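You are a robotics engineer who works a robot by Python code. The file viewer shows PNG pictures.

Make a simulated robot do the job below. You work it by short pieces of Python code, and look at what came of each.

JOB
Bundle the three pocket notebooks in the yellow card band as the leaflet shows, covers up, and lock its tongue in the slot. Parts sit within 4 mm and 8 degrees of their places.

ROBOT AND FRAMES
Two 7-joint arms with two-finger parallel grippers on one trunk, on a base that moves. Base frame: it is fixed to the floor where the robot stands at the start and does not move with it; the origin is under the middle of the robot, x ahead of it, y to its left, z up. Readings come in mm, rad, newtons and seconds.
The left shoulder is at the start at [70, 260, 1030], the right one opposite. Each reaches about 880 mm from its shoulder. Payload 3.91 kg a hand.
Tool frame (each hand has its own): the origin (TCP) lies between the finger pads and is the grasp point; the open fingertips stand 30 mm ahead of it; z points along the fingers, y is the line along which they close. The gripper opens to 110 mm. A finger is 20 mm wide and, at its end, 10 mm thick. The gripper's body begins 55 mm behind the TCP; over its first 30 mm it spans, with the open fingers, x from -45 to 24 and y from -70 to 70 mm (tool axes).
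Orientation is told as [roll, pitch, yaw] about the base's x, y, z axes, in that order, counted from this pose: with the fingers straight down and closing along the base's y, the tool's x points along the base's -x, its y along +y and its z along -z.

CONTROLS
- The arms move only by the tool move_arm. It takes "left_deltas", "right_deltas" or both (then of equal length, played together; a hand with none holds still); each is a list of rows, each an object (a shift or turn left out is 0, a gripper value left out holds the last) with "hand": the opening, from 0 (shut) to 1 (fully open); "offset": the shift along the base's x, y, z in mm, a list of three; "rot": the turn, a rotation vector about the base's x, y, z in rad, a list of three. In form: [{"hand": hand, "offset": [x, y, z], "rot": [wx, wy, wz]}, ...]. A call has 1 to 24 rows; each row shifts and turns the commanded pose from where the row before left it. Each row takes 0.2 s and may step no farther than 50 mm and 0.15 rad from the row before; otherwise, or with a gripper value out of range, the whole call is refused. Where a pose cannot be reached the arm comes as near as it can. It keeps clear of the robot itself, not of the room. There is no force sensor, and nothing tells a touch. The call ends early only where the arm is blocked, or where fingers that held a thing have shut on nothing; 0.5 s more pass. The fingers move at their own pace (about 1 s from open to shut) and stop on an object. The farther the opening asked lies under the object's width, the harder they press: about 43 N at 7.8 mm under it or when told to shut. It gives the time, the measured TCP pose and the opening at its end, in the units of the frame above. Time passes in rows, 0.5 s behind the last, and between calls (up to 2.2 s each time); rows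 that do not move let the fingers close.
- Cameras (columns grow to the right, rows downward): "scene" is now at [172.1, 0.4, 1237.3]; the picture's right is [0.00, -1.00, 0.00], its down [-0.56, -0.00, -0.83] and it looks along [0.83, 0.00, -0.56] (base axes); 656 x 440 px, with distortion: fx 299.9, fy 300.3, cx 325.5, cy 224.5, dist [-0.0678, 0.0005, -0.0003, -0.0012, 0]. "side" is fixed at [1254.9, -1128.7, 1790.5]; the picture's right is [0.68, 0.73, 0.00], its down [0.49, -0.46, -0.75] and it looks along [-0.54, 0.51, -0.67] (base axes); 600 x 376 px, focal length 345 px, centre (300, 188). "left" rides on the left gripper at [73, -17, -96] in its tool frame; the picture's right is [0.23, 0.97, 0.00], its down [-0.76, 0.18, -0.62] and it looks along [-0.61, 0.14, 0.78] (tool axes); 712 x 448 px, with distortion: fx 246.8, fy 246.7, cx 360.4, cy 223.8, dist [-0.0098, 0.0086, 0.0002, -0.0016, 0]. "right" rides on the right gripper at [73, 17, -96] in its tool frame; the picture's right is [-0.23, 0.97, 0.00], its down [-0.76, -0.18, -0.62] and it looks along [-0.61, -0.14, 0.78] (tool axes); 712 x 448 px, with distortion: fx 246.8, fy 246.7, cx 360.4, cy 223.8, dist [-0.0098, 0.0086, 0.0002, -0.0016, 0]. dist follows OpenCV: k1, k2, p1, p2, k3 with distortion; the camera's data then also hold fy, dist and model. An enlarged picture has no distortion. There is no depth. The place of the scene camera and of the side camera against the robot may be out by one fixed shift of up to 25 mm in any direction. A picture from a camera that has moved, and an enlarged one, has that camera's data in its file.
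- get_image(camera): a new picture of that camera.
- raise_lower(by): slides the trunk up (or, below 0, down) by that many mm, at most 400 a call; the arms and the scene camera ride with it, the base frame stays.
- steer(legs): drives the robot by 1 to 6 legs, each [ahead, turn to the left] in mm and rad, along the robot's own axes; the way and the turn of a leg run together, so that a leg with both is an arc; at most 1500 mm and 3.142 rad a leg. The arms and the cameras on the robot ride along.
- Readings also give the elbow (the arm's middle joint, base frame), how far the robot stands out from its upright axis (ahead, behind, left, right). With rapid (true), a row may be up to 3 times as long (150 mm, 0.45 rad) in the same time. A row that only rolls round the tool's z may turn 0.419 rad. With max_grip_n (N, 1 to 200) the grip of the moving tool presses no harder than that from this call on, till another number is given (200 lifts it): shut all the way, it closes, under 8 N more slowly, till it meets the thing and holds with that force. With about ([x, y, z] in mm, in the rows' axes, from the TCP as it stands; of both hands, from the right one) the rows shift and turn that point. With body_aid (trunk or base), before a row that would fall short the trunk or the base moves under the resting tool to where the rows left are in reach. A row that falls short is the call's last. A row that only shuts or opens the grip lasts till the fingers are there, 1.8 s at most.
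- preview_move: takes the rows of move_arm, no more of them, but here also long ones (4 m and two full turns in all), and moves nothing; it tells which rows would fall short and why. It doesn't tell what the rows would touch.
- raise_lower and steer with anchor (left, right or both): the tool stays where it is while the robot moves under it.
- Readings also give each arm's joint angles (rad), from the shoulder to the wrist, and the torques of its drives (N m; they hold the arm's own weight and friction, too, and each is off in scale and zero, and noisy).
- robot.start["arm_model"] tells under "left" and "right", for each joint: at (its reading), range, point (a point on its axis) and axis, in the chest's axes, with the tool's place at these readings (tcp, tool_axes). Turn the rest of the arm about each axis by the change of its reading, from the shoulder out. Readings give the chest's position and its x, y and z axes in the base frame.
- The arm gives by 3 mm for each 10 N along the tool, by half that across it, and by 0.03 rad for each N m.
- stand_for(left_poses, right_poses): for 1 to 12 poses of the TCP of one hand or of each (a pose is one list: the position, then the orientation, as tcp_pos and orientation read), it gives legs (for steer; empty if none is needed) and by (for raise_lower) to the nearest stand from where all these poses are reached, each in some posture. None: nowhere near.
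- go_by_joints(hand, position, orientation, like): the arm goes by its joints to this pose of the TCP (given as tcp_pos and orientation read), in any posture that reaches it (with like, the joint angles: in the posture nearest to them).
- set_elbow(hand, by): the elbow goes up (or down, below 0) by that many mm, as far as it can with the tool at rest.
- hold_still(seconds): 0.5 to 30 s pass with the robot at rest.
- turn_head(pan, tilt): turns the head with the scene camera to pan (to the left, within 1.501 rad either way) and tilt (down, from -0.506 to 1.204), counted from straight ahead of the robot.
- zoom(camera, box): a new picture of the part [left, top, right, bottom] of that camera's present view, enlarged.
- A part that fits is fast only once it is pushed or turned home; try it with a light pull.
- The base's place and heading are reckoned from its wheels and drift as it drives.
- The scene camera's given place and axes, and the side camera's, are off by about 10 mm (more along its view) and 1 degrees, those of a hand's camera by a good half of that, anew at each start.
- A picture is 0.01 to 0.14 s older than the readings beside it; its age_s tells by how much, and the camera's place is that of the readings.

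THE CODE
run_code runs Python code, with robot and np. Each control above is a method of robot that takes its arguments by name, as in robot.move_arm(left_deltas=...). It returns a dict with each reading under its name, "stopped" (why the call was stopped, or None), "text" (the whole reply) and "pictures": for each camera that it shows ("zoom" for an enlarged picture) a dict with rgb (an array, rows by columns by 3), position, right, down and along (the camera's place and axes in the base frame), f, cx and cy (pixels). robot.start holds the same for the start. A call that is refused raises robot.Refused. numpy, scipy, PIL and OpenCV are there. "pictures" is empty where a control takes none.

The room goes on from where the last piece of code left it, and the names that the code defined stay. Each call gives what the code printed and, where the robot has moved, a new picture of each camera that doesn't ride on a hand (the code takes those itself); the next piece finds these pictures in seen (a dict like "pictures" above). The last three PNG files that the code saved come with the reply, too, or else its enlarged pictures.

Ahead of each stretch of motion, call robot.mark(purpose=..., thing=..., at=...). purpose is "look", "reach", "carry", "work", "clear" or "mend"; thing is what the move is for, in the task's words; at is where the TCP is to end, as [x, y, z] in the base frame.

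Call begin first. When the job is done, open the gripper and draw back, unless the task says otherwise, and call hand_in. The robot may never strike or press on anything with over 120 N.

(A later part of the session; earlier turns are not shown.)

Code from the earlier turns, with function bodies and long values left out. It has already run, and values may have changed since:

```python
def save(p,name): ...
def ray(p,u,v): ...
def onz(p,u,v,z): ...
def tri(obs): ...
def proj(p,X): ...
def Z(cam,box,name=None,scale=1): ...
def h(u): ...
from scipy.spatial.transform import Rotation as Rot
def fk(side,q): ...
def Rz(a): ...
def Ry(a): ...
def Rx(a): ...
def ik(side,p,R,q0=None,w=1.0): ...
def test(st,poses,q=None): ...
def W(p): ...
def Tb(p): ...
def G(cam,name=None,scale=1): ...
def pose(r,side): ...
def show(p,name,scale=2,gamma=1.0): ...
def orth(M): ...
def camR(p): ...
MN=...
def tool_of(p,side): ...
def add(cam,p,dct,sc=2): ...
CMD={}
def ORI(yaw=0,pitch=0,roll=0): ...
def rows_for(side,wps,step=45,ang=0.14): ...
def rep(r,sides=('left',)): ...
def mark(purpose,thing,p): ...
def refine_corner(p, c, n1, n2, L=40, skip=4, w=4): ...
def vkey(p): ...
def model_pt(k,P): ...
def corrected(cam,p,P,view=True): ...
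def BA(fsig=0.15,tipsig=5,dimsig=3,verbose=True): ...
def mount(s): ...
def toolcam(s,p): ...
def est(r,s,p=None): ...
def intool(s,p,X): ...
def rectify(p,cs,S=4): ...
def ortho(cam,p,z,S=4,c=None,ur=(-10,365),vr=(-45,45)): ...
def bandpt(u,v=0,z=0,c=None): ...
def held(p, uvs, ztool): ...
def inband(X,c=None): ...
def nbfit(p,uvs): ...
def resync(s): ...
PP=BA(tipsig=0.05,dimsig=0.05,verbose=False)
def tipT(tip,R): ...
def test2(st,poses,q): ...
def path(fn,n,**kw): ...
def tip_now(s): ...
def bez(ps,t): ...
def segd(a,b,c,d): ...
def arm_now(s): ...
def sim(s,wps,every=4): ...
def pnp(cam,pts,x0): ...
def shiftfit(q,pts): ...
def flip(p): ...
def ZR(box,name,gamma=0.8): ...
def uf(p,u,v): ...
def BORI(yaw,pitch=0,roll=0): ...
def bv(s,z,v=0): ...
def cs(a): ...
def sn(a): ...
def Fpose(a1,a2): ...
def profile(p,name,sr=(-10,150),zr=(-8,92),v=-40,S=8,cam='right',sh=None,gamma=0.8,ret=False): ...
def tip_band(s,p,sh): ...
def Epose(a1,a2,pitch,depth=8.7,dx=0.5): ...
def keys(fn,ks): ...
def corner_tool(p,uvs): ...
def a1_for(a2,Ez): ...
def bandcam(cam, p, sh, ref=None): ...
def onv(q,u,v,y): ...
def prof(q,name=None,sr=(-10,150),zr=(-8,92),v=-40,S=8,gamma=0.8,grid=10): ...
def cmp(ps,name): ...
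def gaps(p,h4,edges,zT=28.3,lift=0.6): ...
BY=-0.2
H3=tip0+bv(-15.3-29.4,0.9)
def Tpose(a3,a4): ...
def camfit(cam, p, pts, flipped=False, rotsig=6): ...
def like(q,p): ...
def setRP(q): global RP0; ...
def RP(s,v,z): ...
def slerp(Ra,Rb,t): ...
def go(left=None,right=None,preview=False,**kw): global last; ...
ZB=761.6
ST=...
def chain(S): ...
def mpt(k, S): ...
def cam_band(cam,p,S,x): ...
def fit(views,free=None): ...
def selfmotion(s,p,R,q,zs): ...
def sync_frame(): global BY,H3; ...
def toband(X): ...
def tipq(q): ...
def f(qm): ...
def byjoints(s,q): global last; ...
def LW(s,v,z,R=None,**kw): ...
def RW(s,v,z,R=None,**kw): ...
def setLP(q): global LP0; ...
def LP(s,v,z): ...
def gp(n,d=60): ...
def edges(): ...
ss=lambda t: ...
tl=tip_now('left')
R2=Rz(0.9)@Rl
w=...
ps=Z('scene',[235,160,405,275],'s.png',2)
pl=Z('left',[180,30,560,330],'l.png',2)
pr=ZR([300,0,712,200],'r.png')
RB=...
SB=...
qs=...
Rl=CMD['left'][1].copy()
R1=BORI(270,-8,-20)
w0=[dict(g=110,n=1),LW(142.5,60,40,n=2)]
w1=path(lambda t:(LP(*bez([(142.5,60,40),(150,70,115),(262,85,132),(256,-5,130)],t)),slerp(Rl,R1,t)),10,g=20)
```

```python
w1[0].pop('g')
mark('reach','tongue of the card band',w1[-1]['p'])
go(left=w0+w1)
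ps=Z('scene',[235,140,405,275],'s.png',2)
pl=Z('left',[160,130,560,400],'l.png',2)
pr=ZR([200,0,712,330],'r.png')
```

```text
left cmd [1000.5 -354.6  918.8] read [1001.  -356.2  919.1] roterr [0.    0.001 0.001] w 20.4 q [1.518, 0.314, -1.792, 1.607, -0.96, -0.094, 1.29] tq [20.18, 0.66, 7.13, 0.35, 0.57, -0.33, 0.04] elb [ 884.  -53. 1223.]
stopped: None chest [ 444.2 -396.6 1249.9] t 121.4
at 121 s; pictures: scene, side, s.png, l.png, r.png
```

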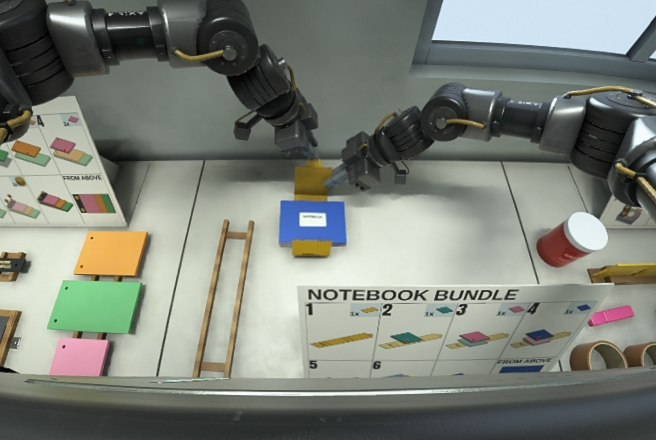

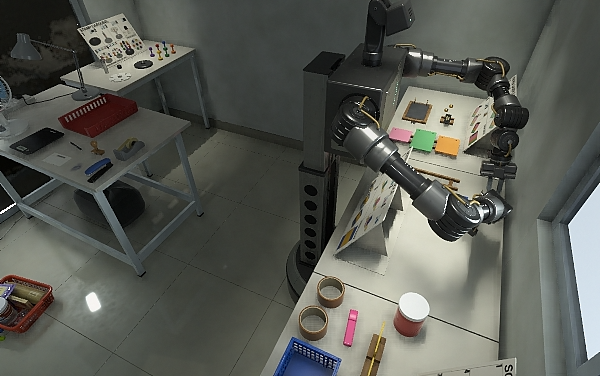

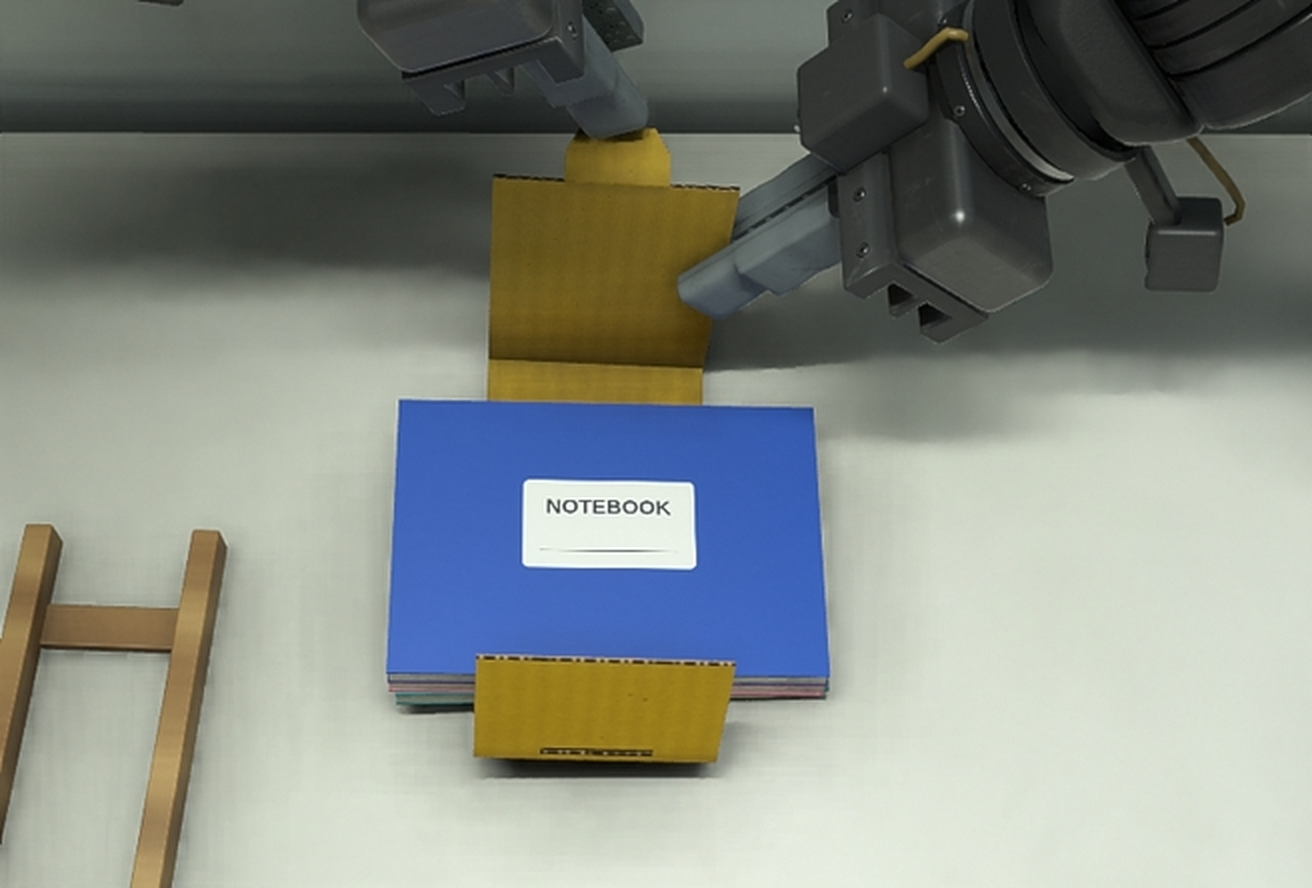

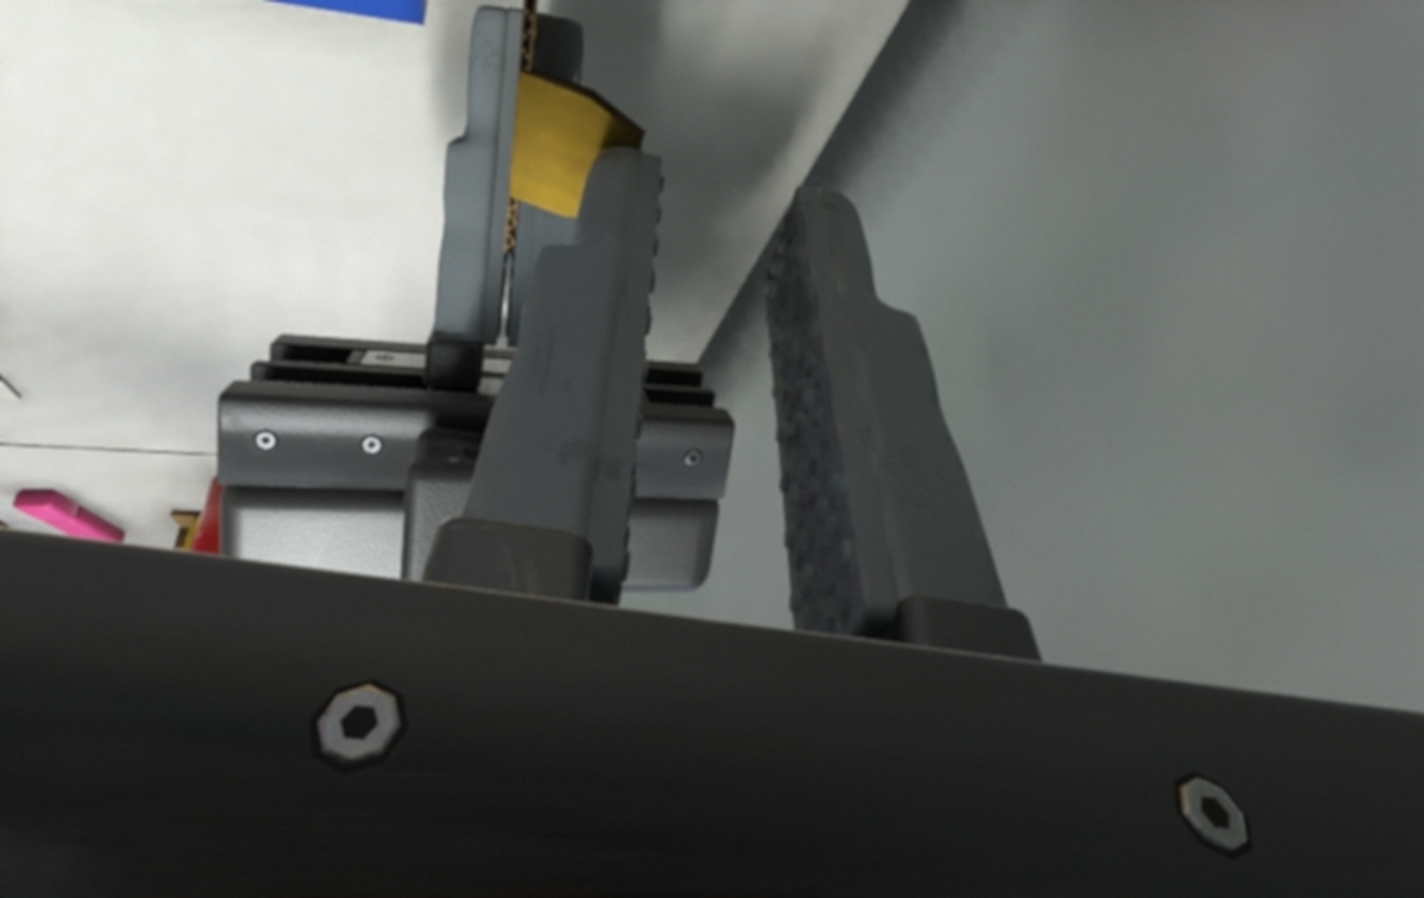

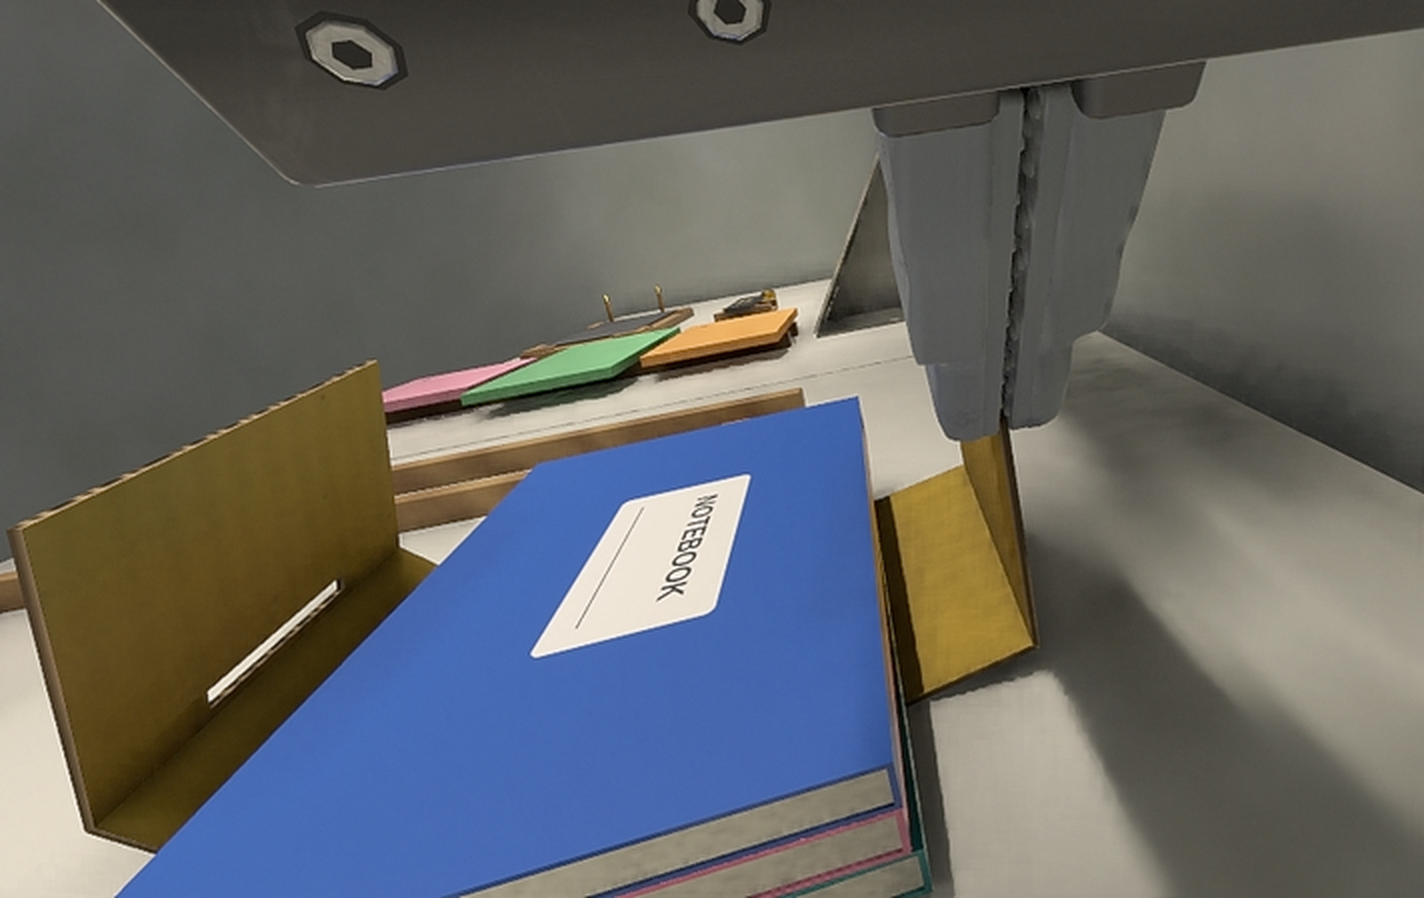

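```python
w=[LW(267,-4,130,n=2)]
mark('mend','tongue of the card band',w[-1]['p'])
go(left=w)
ps=Z('scene',[270,130,360,205],'s.png',1.5)
pl=Z('left',[130,20,560,330],'l.png',2)
```

```text
left cmd [1011.5 -353.7  918.8] read [1012.8 -352.2  918.4] roterr [0.    0.001 0.001] w 20.4 q [1.518, 0.307, -1.794, 1.56, -0.958, -0.07, 1.258] tq [21.07, -0.11, 7.23, 0.88, 0.86, -0.17, 0.01] elb [ 884.  -56. 1225.]
stopped: None chest [ 444.3 -396.6 1249.9] t 122.2
at 122 s; pictures: scene, side, s.png, l.png
```

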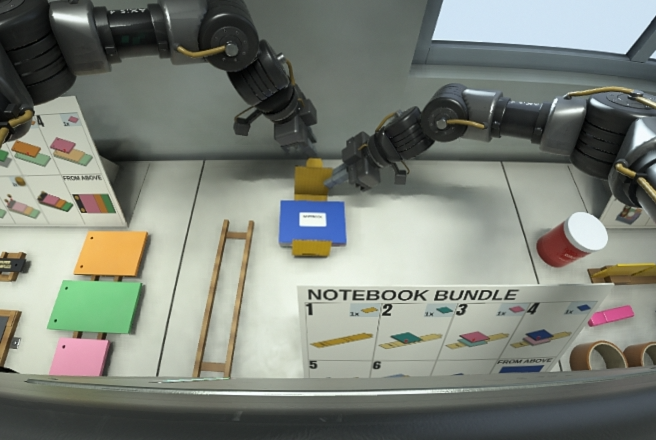

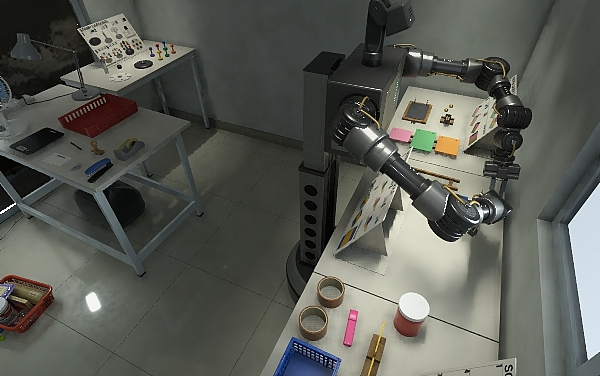

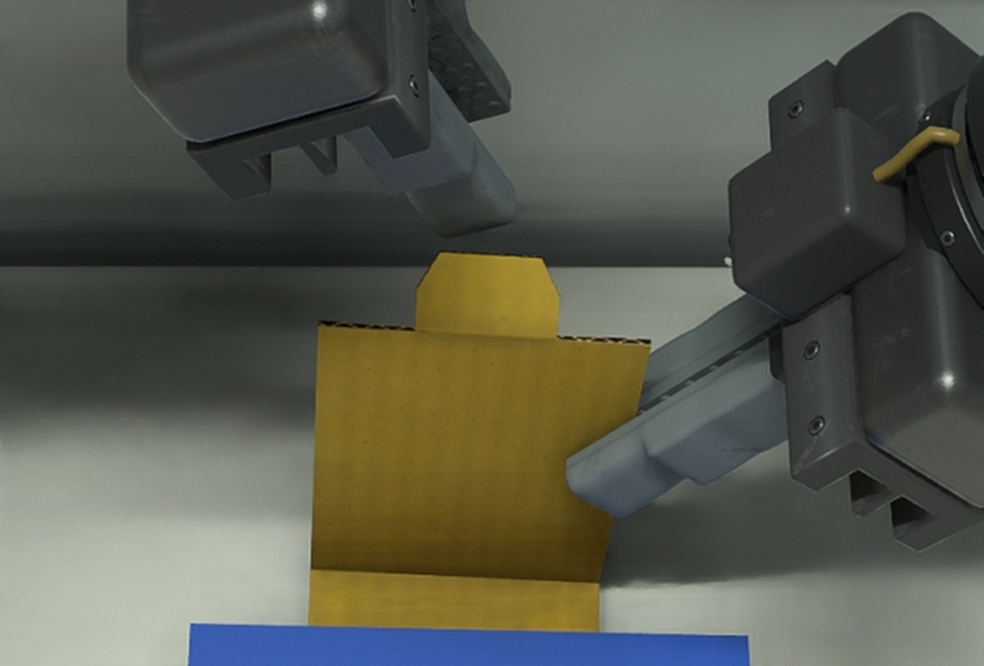

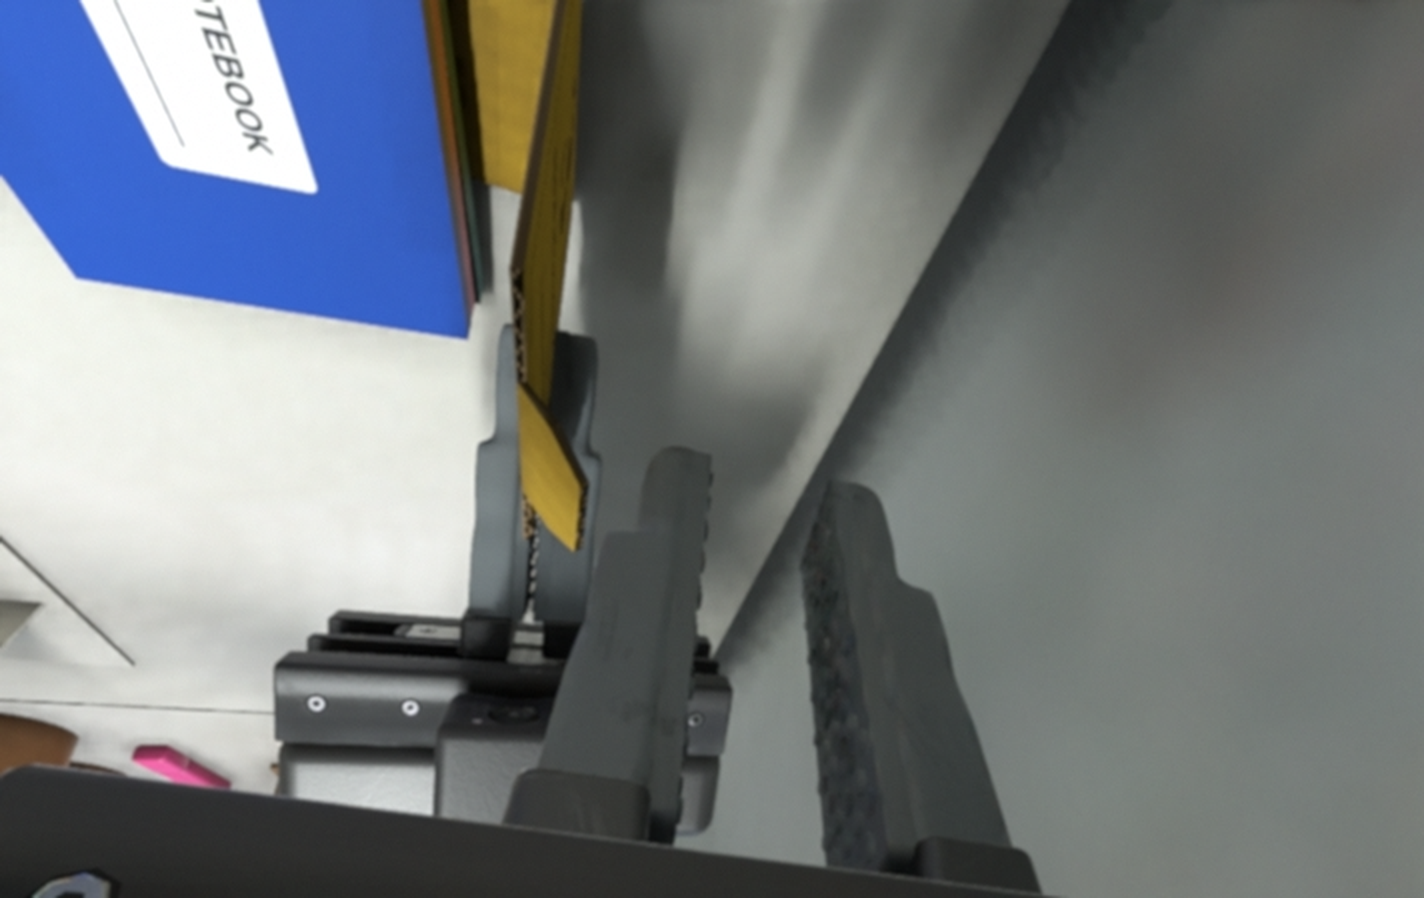

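```python
sc=lambda d,k:{a:(b[0]*k,b[1]*k) for a,b in d.items()}
ST['a5']=-25
qs=fit([('left',pl,False,{'h5:L:m':(515,272),'h5:R:m':(530,538),'G:L:m':(585,492),'G:R:m':(578,549),'b:FR:1':(467,338),'b:NR:1':(76,277),'h3:R:i':(487,183),'h4:R:o':(574,200)}),
 ('scene',ps,False,sc({'h5:L:m':(319,323),'h5:R:m':(651,342),'G:L:m':(440,251),'G:R:m':(542,257),'h4:L:i':(311,569),'h4:R:i':(600,582),'b:FL:1':(191,624),'b:FR:1':(747,636)},4/3))],free=['x','y','yaw','a3','a4','a5'])
print({k:v[0].round(1) for k,v in chain(ST).items()})
q=qs[0]; Rt=q['Rt']; print(Rt)
for x in(-8,8):
    P=q['tip']+Rt@np.array([x,-18,0]); print(P.round(1), (proj(qs[1],[P])*1.5).round(), (proj(q,[P])*2).round())
```

```text
x=946.0(1.2) y=-357.7(1.3) yaw=1.2(0.3) a3=6.6(1.4) a4=84.3(1.3) a5=-34.9(1.1)
left [   0.    -0.2   -2.8 -115.8   -4.6    1.4] tip [267.5   5.7 125.4] rms 2.7 [('h3:R:i', array([-6.4,  3.3])), ('h4:R:o', array([2.5, 7.2]))]
scene [  -0.    -0.9   -4.7 -108.9   -1.8   -1.6] tip  rms 2.2 [('h5:L:m', array([0.4, 4.3])), ('G:R:m', array([-2.1, -1.2])), ('h4:L:i', array([2.7, 1.2])), ('h4:R:i', array([ 2. , -2.9])), ('b:FL:1', array([-4.6, -0.7])), ('b:FR:1', array([-2.8,  1.2]))]
{'h2': array([82.4, -0.9]), 'h3': array([196.7,  -0.9]), 'h1': array([63.2, 18.4]), 'F': array([74.4, 72.5]), 'so': array([63.8, 21.3]), 'si': array([64.6, 25.2]), 'h4': array([225.9,   2.5]), 'h5': array([224.2, 111.7]), 'G': array([235.4, 128.3]), 'Gm': array([229.8, 120. ])}
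[[ 0.026  0.991  0.133]
 [ 0.894  0.036 -0.447]
 [-0.448  0.131 -0.884]]
[249.4  -2.1 126.7] [[497. 211.]] [[657. 527.]]
[249.9  12.2 119.5] [[436. 227.]] [[670. 454.]]
at 122 s; pictures: none, as the robot has not moved
```

```python
print(Tb(pl['position']),Tb(ps['position']))
print(BY,H3,LP0,RP0)
```

```text
[ 983.895 -251.594  980.4  ] [ 574.93  -397.842 1404.9  ]
-0.40840690809951546 [ 946.375 -357.816  760.7  ] [ 748.6   -357.99   760.838] [ 748.384 -355.754  760.024]
at 122 s; pictures: none, as the robot has not moved
```

```python
ST['roll']=6.5
def cam_band(cam,p,S,x):
    q=corrected(cam,p,PP,view=False); Rr=Rz(S['yaw']); c=np.array([150,0,30.]); Rq=Rot.from_rotvec(np.array(x[3:])/1000).as_matrix()
    t=Rr.T@(q['position']-[S['x'],S['y'],ZB])+[196.7,0,0]
    e=np.array([0,-40,-1.8]); Ro=Rx(S['roll']); t=e+Ro.T@(t-e); Rr=Rr@Ro
    q['position']=c+Rq@(t-c)+x[:3]
    for k in('right','down','along'): q[k]=Rq@Rr.T@q[k]
    if cam in MN:
        t,R=mount(cam); Rt=np.stack([q['right'],q['down'],q['along']],1)@R.T; q['tip']=q['position']+Rt@(np.array([0,0,30])-t); q['Rt']=Rt
    return q
ps1,pl1=ps,pl
ps=Z('scene',[235,140,405,275],'s.png',2)
pr=ZR([300,0,712,200],'r.png')
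```

```text
at 122 s; pictures: s.png, r.png
```

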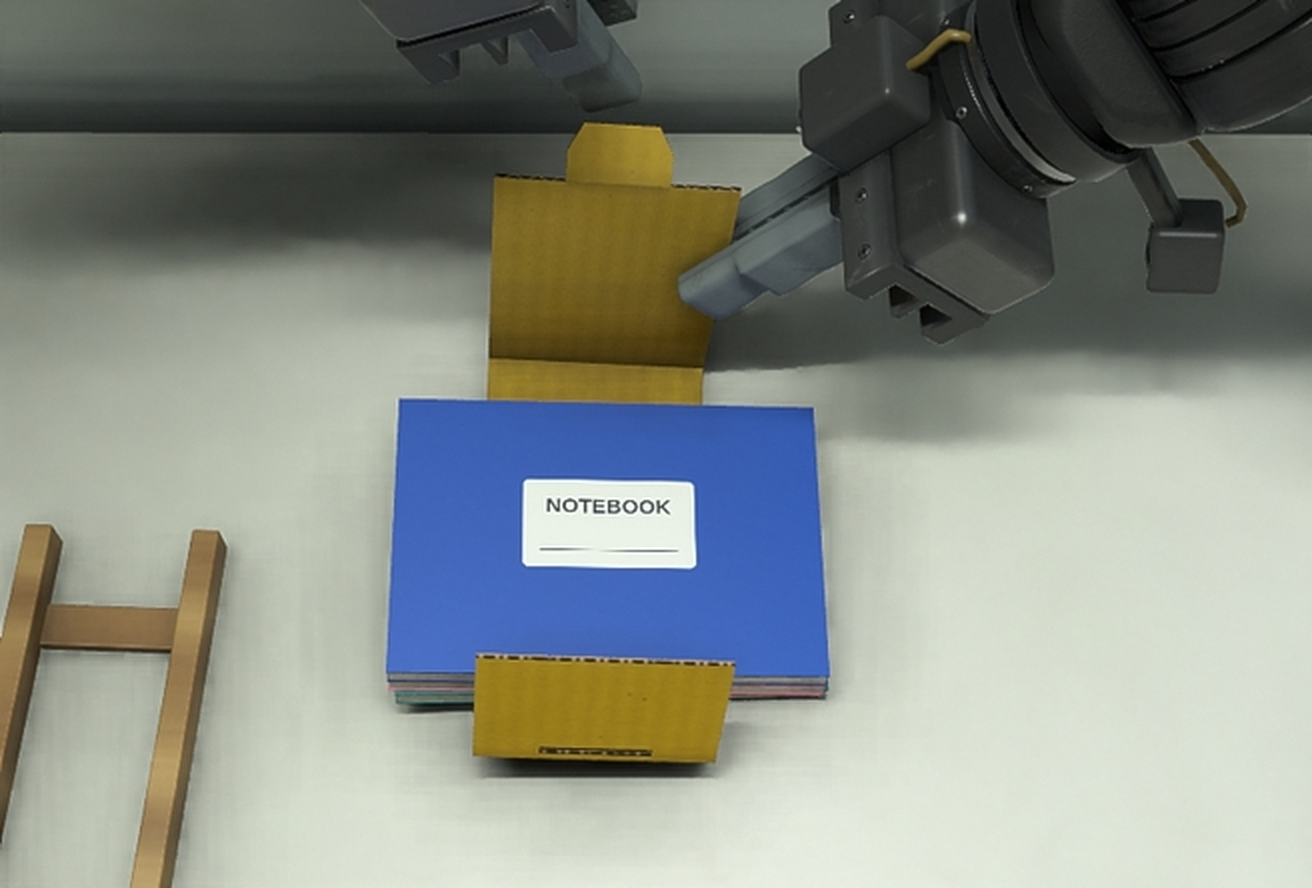

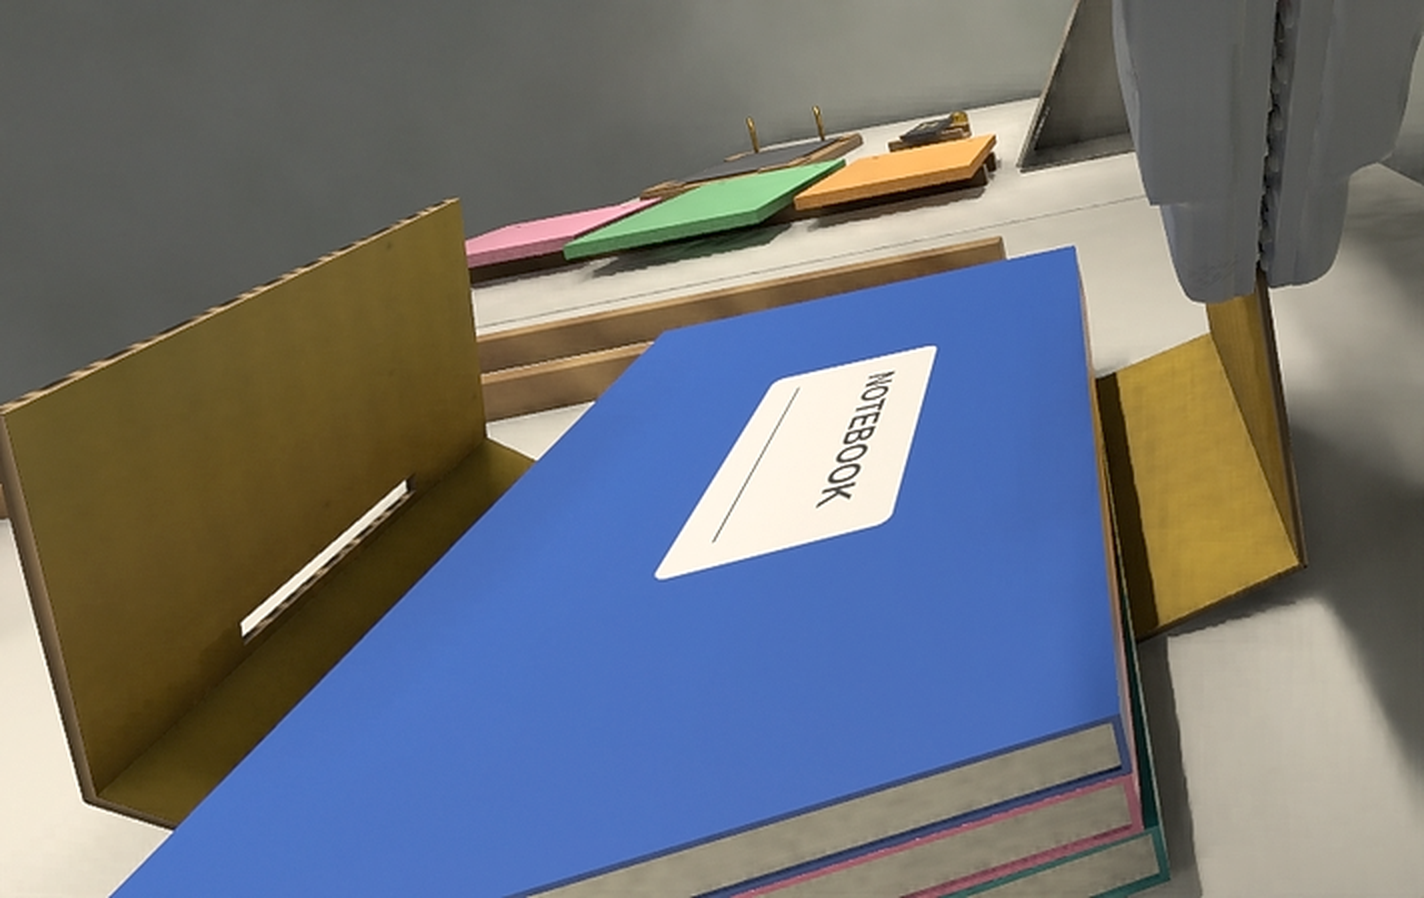

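```python
ST['dz']=1.;ST['pit']=0.
def cam_band(cam,p,S,x):
    q=corrected(cam,p,PP,view=False); Rr=Rz(S['yaw']); c=np.array([150,0,30.]); Rq=Rot.from_rotvec(np.array(x[3:])/1000).as_matrix()
    t=Rr.T@(q['position']-[S['x'],S['y'],ZB+S['dz']])+[196.7,0,0]
    e=np.array([142,-40,-1.8]); Ro=Rx(S['roll'])@Ry(S['pit']); t=e+Ro.T@(t-e); Rr=Rr@Ro
    q['position']=c+Rq@(t-c)+x[:3]
    for k in('right','down','along'): q[k]=Rq@Rr.T@q[k]
    if cam in MN:
        t,R=mount(cam); Rt=np.stack([q['right'],q['down'],q['along']],1)@R.T; q['tip']=q['position']+Rt@(np.array([0,0,30])-t); q['Rt']=Rt
    return q
ST0=dict(ST); ST['a3']=12; ST['a4']=78; ST['a5']=-25
qs=fit([('left',pl,False,{'h5:L:m':(515,272),'h5:R:m':(530,620),'G:L:m':(585,492),'G:R:m':(578,549),'b:FR:1':(467,338),'b:NR:1':(76,277),'h4:R:o':(574,200)}),
 ('scene',ps,False,{'h5:L:m':(495,176),'h5:R:m':(741,189),'G:L:m':(585,123),'G:R:m':(660,126),'h4:L:i':(489,358),'h4:R:i':(703,367),'b:FL:1':(399,399),'b:FR:1':(813,408),'b:NL:1':(387,673),'b:NR:1':(830,677),'F:L:m':(476,656),'F:R:m':(736,663),'h1:L:o':(474,756),'h1:R:o':(716,762),'t:NL:0':(397,704),'t:NR:0':(826,698),'p:NL:0':(390,692)}),
 ('right',pr,True,{'b:FR:1':(1119,714),'b:FL:1':(1074,246),'b:NL:1':(664,331),'b:FR:0':(1132,771),'p:FR:1':(1133,774),'p:FR:0':(1143,828),'t:FR:1':(1160,826),'t:FR:0':(1169,880),'h3:R:i':(1140,638),'h4:R:i':(1300,564),'h4:L:i':(1211,333),'h1:R:i':(98,796),'h1:L:i':(486,436),'F:L:i':(459,201),'F:R:i':(8,411),'si:R:i':(240,623),'so:R:i':(245,645),'si:L:i':(413,474),'so:L:i':(415,490)})])
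print({k:v[0].round(1) for k,v in chain(ST).items()}); edges()
```

```text
x=945.2(0.9) y=-350.5(1.1) yaw=0.1(0.2) a1=57.8(0.8) a2=44.1(0.9) a3=9.0(0.9) a4=81.6(0.7) a5=-36.2(0.9) ts=0.1(0.3) tv=-4.6(0.3) ty=2.3(0.2) ps=-0.3(0.3) pv=-3.3(0.3) py=1.2(0.2) bs=0.2(0.3) bv=-2.9(0.3) by=0.9(0.1) roll=6.4(0.2) dz=-0.5(0.9) pit=0.2(0.3)
left [ 0.   1.2 -0.5 -5.  -3.4 -2. ] tip [268.    4.3 124.7] rms 10.8 [('h5:R:m', array([ -0.7, -40. ])), ('G:R:m', array([0.7, 2.4])), ('h4:R:o', array([-0.3,  5.8]))]
scene [-1.1  1.8  0.6  1.2  1.4  0.1] tip  rms 0.6 []
right [ 0.1 -1.4  0.4  3.9  2.3  2. ] tip [224.7 -33.8  58.9] rms 1.1 [('h3:R:i', array([4.7, 2.3])), ('h1:L:i', array([-0.3, -2.4]))]
{'h2': array([82.4, -0.9]), 'h3': array([196.7,  -0.9]), 'h1': array([62.9, 18. ]), 'F': array([74.3, 72.1]), 'so': array([63.5, 21. ]), 'si': array([64.3, 24.9]), 'h4': array([225.7,   3.7]), 'h5': array([224.6, 112.9]), 'G': array([236.2, 129.2]), 'Gm': array([230.4, 121. ])}
t far edge at v=-40,+40: [np.float64(196.5), np.float64(193.3)] near edge at v=-17,17 [np.float64(90.6), np.float64(89.2)] v -4.6
p far edge at v=-40,+40: [np.float64(195.5), np.float64(193.8)] near edge at v=-17,17 [np.float64(90.0), np.float64(89.3)] v -3.3
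b far edge at v=-40,+40: [np.float64(195.7), np.float64(194.5)] near edge at v=-17,17 [np.float64(90.4), np.float64(89.9)] v -2.9
at 122 s; pictures: none, as the robot has not moved
```

```python
tr=tip_now('right'); Rr_=CMD['right'][1].copy()
w=path(lambda t:(tr+bv(0,0,-0.8*t),Rx(-2.6*t)@Rr_),3)
mark('mend','card band',w[-1]['p'])
go(right=w)
ps=Z('scene',[235,140,405,275],'s.png',2)
pr=ZR([300,0,712,200],'r.png')
```

```text
right cmd [ 972.4 -411.1  842.9] read [ 974.2 -411.1  843.5] roterr [-0.003  0.003  0.003] w 0.8 q [1.223, 0.384, -1.723, 1.463, -0.623, 0.115, 0.991] tq [15.35, 0.77, 5.05, 0.97, 0.76, 0.08, -0.29] elb [ 852. -776. 1122.]
stopped: None chest [ 444.1 -396.1 1249.9] t 123.3
at 123 s; pictures: scene, side, s.png, r.png
```

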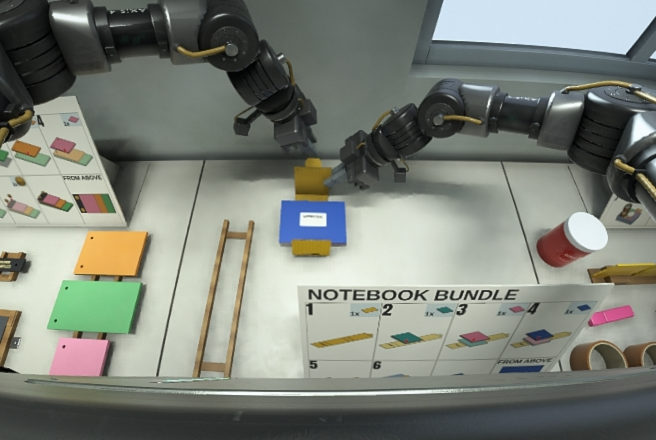

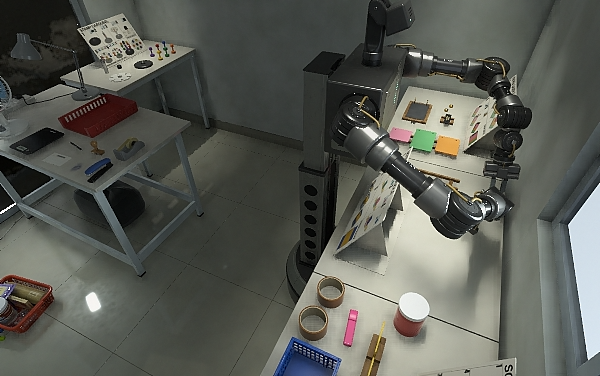

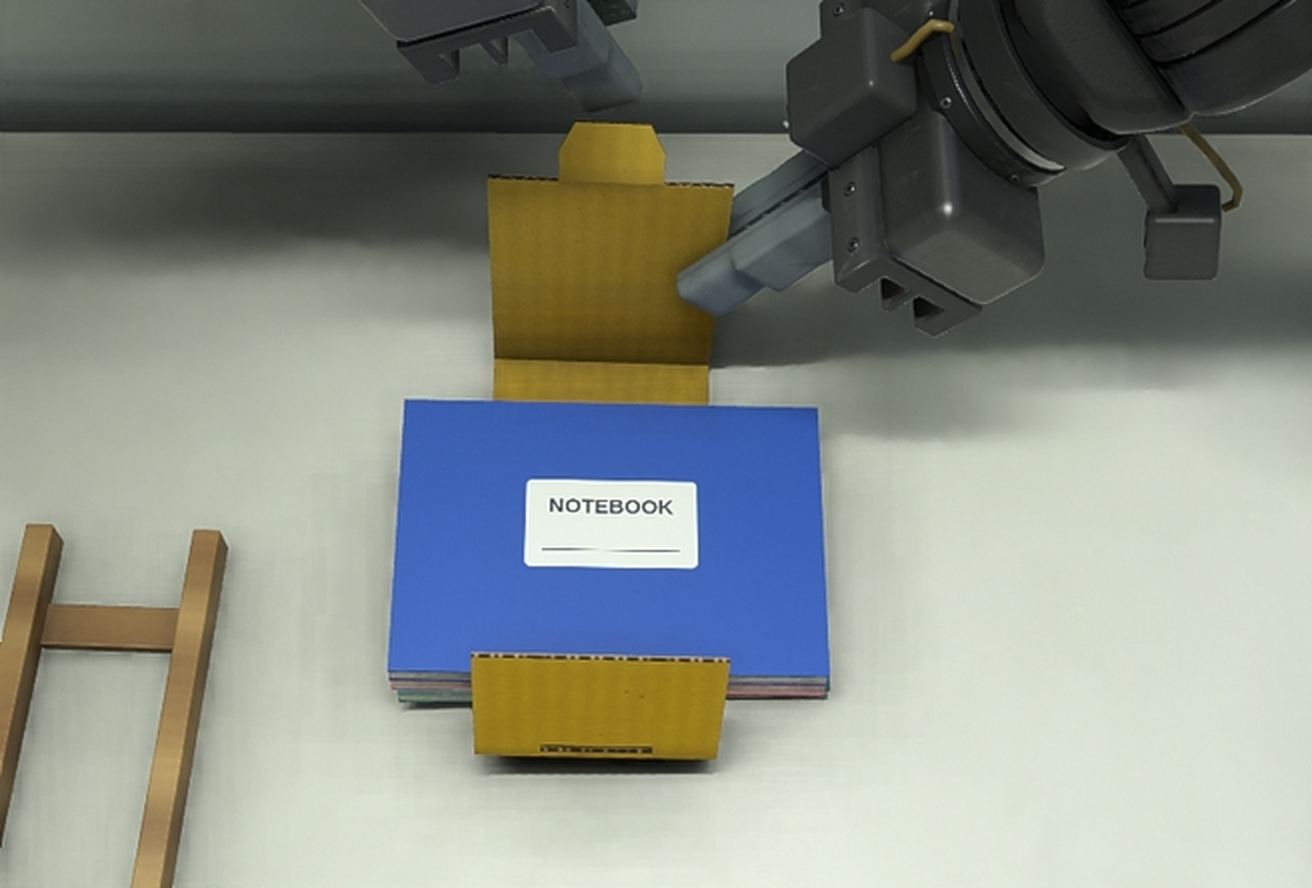

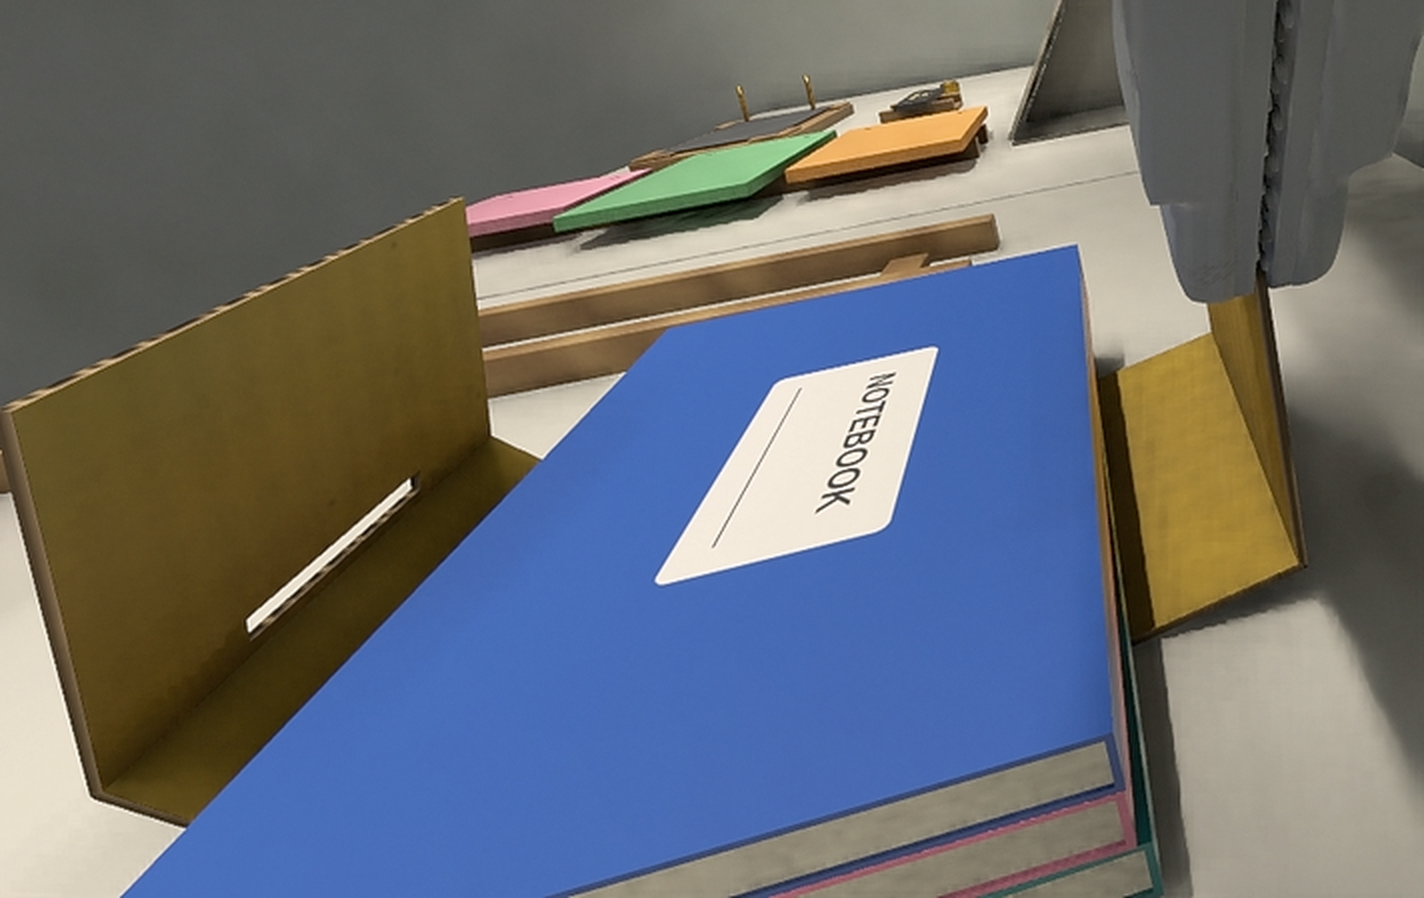

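```python
tr=tip_now('right'); Rr_=CMD['right'][1].copy(); piv=tr+bv(0,-61,-2)
w=path(lambda t:(piv+Rx(-3.8*t)@(tr-piv),Rx(-3.8*t)@Rr_),3)
mark('mend','card band',w[-1]['p'])
go(right=w)
ps=Z('scene',[235,140,405,275],'s.png',2)
pl=Z('left',[130,20,560,330],'l.png',2)
pr=ZR([300,0,712,200],'r.png')
```

```text
right cmd [ 972.4 -405.6  844. ] read [ 973.1 -405.   846.5] roterr [-0.003 -0.001 -0.001] w 0.8 q [1.251, 0.351, -1.733, 1.47, -0.675, 0.063, 1.037] tq [16.17, -0.22, 5.38, 0.88, 0.98, 0.03, -0.15] elb [ 856. -760. 1132.]
stopped: None chest [ 444.2 -396.5 1249.9] t 124.3
at 124 s; pictures: scene, side, s.png, l.png, r.png
```

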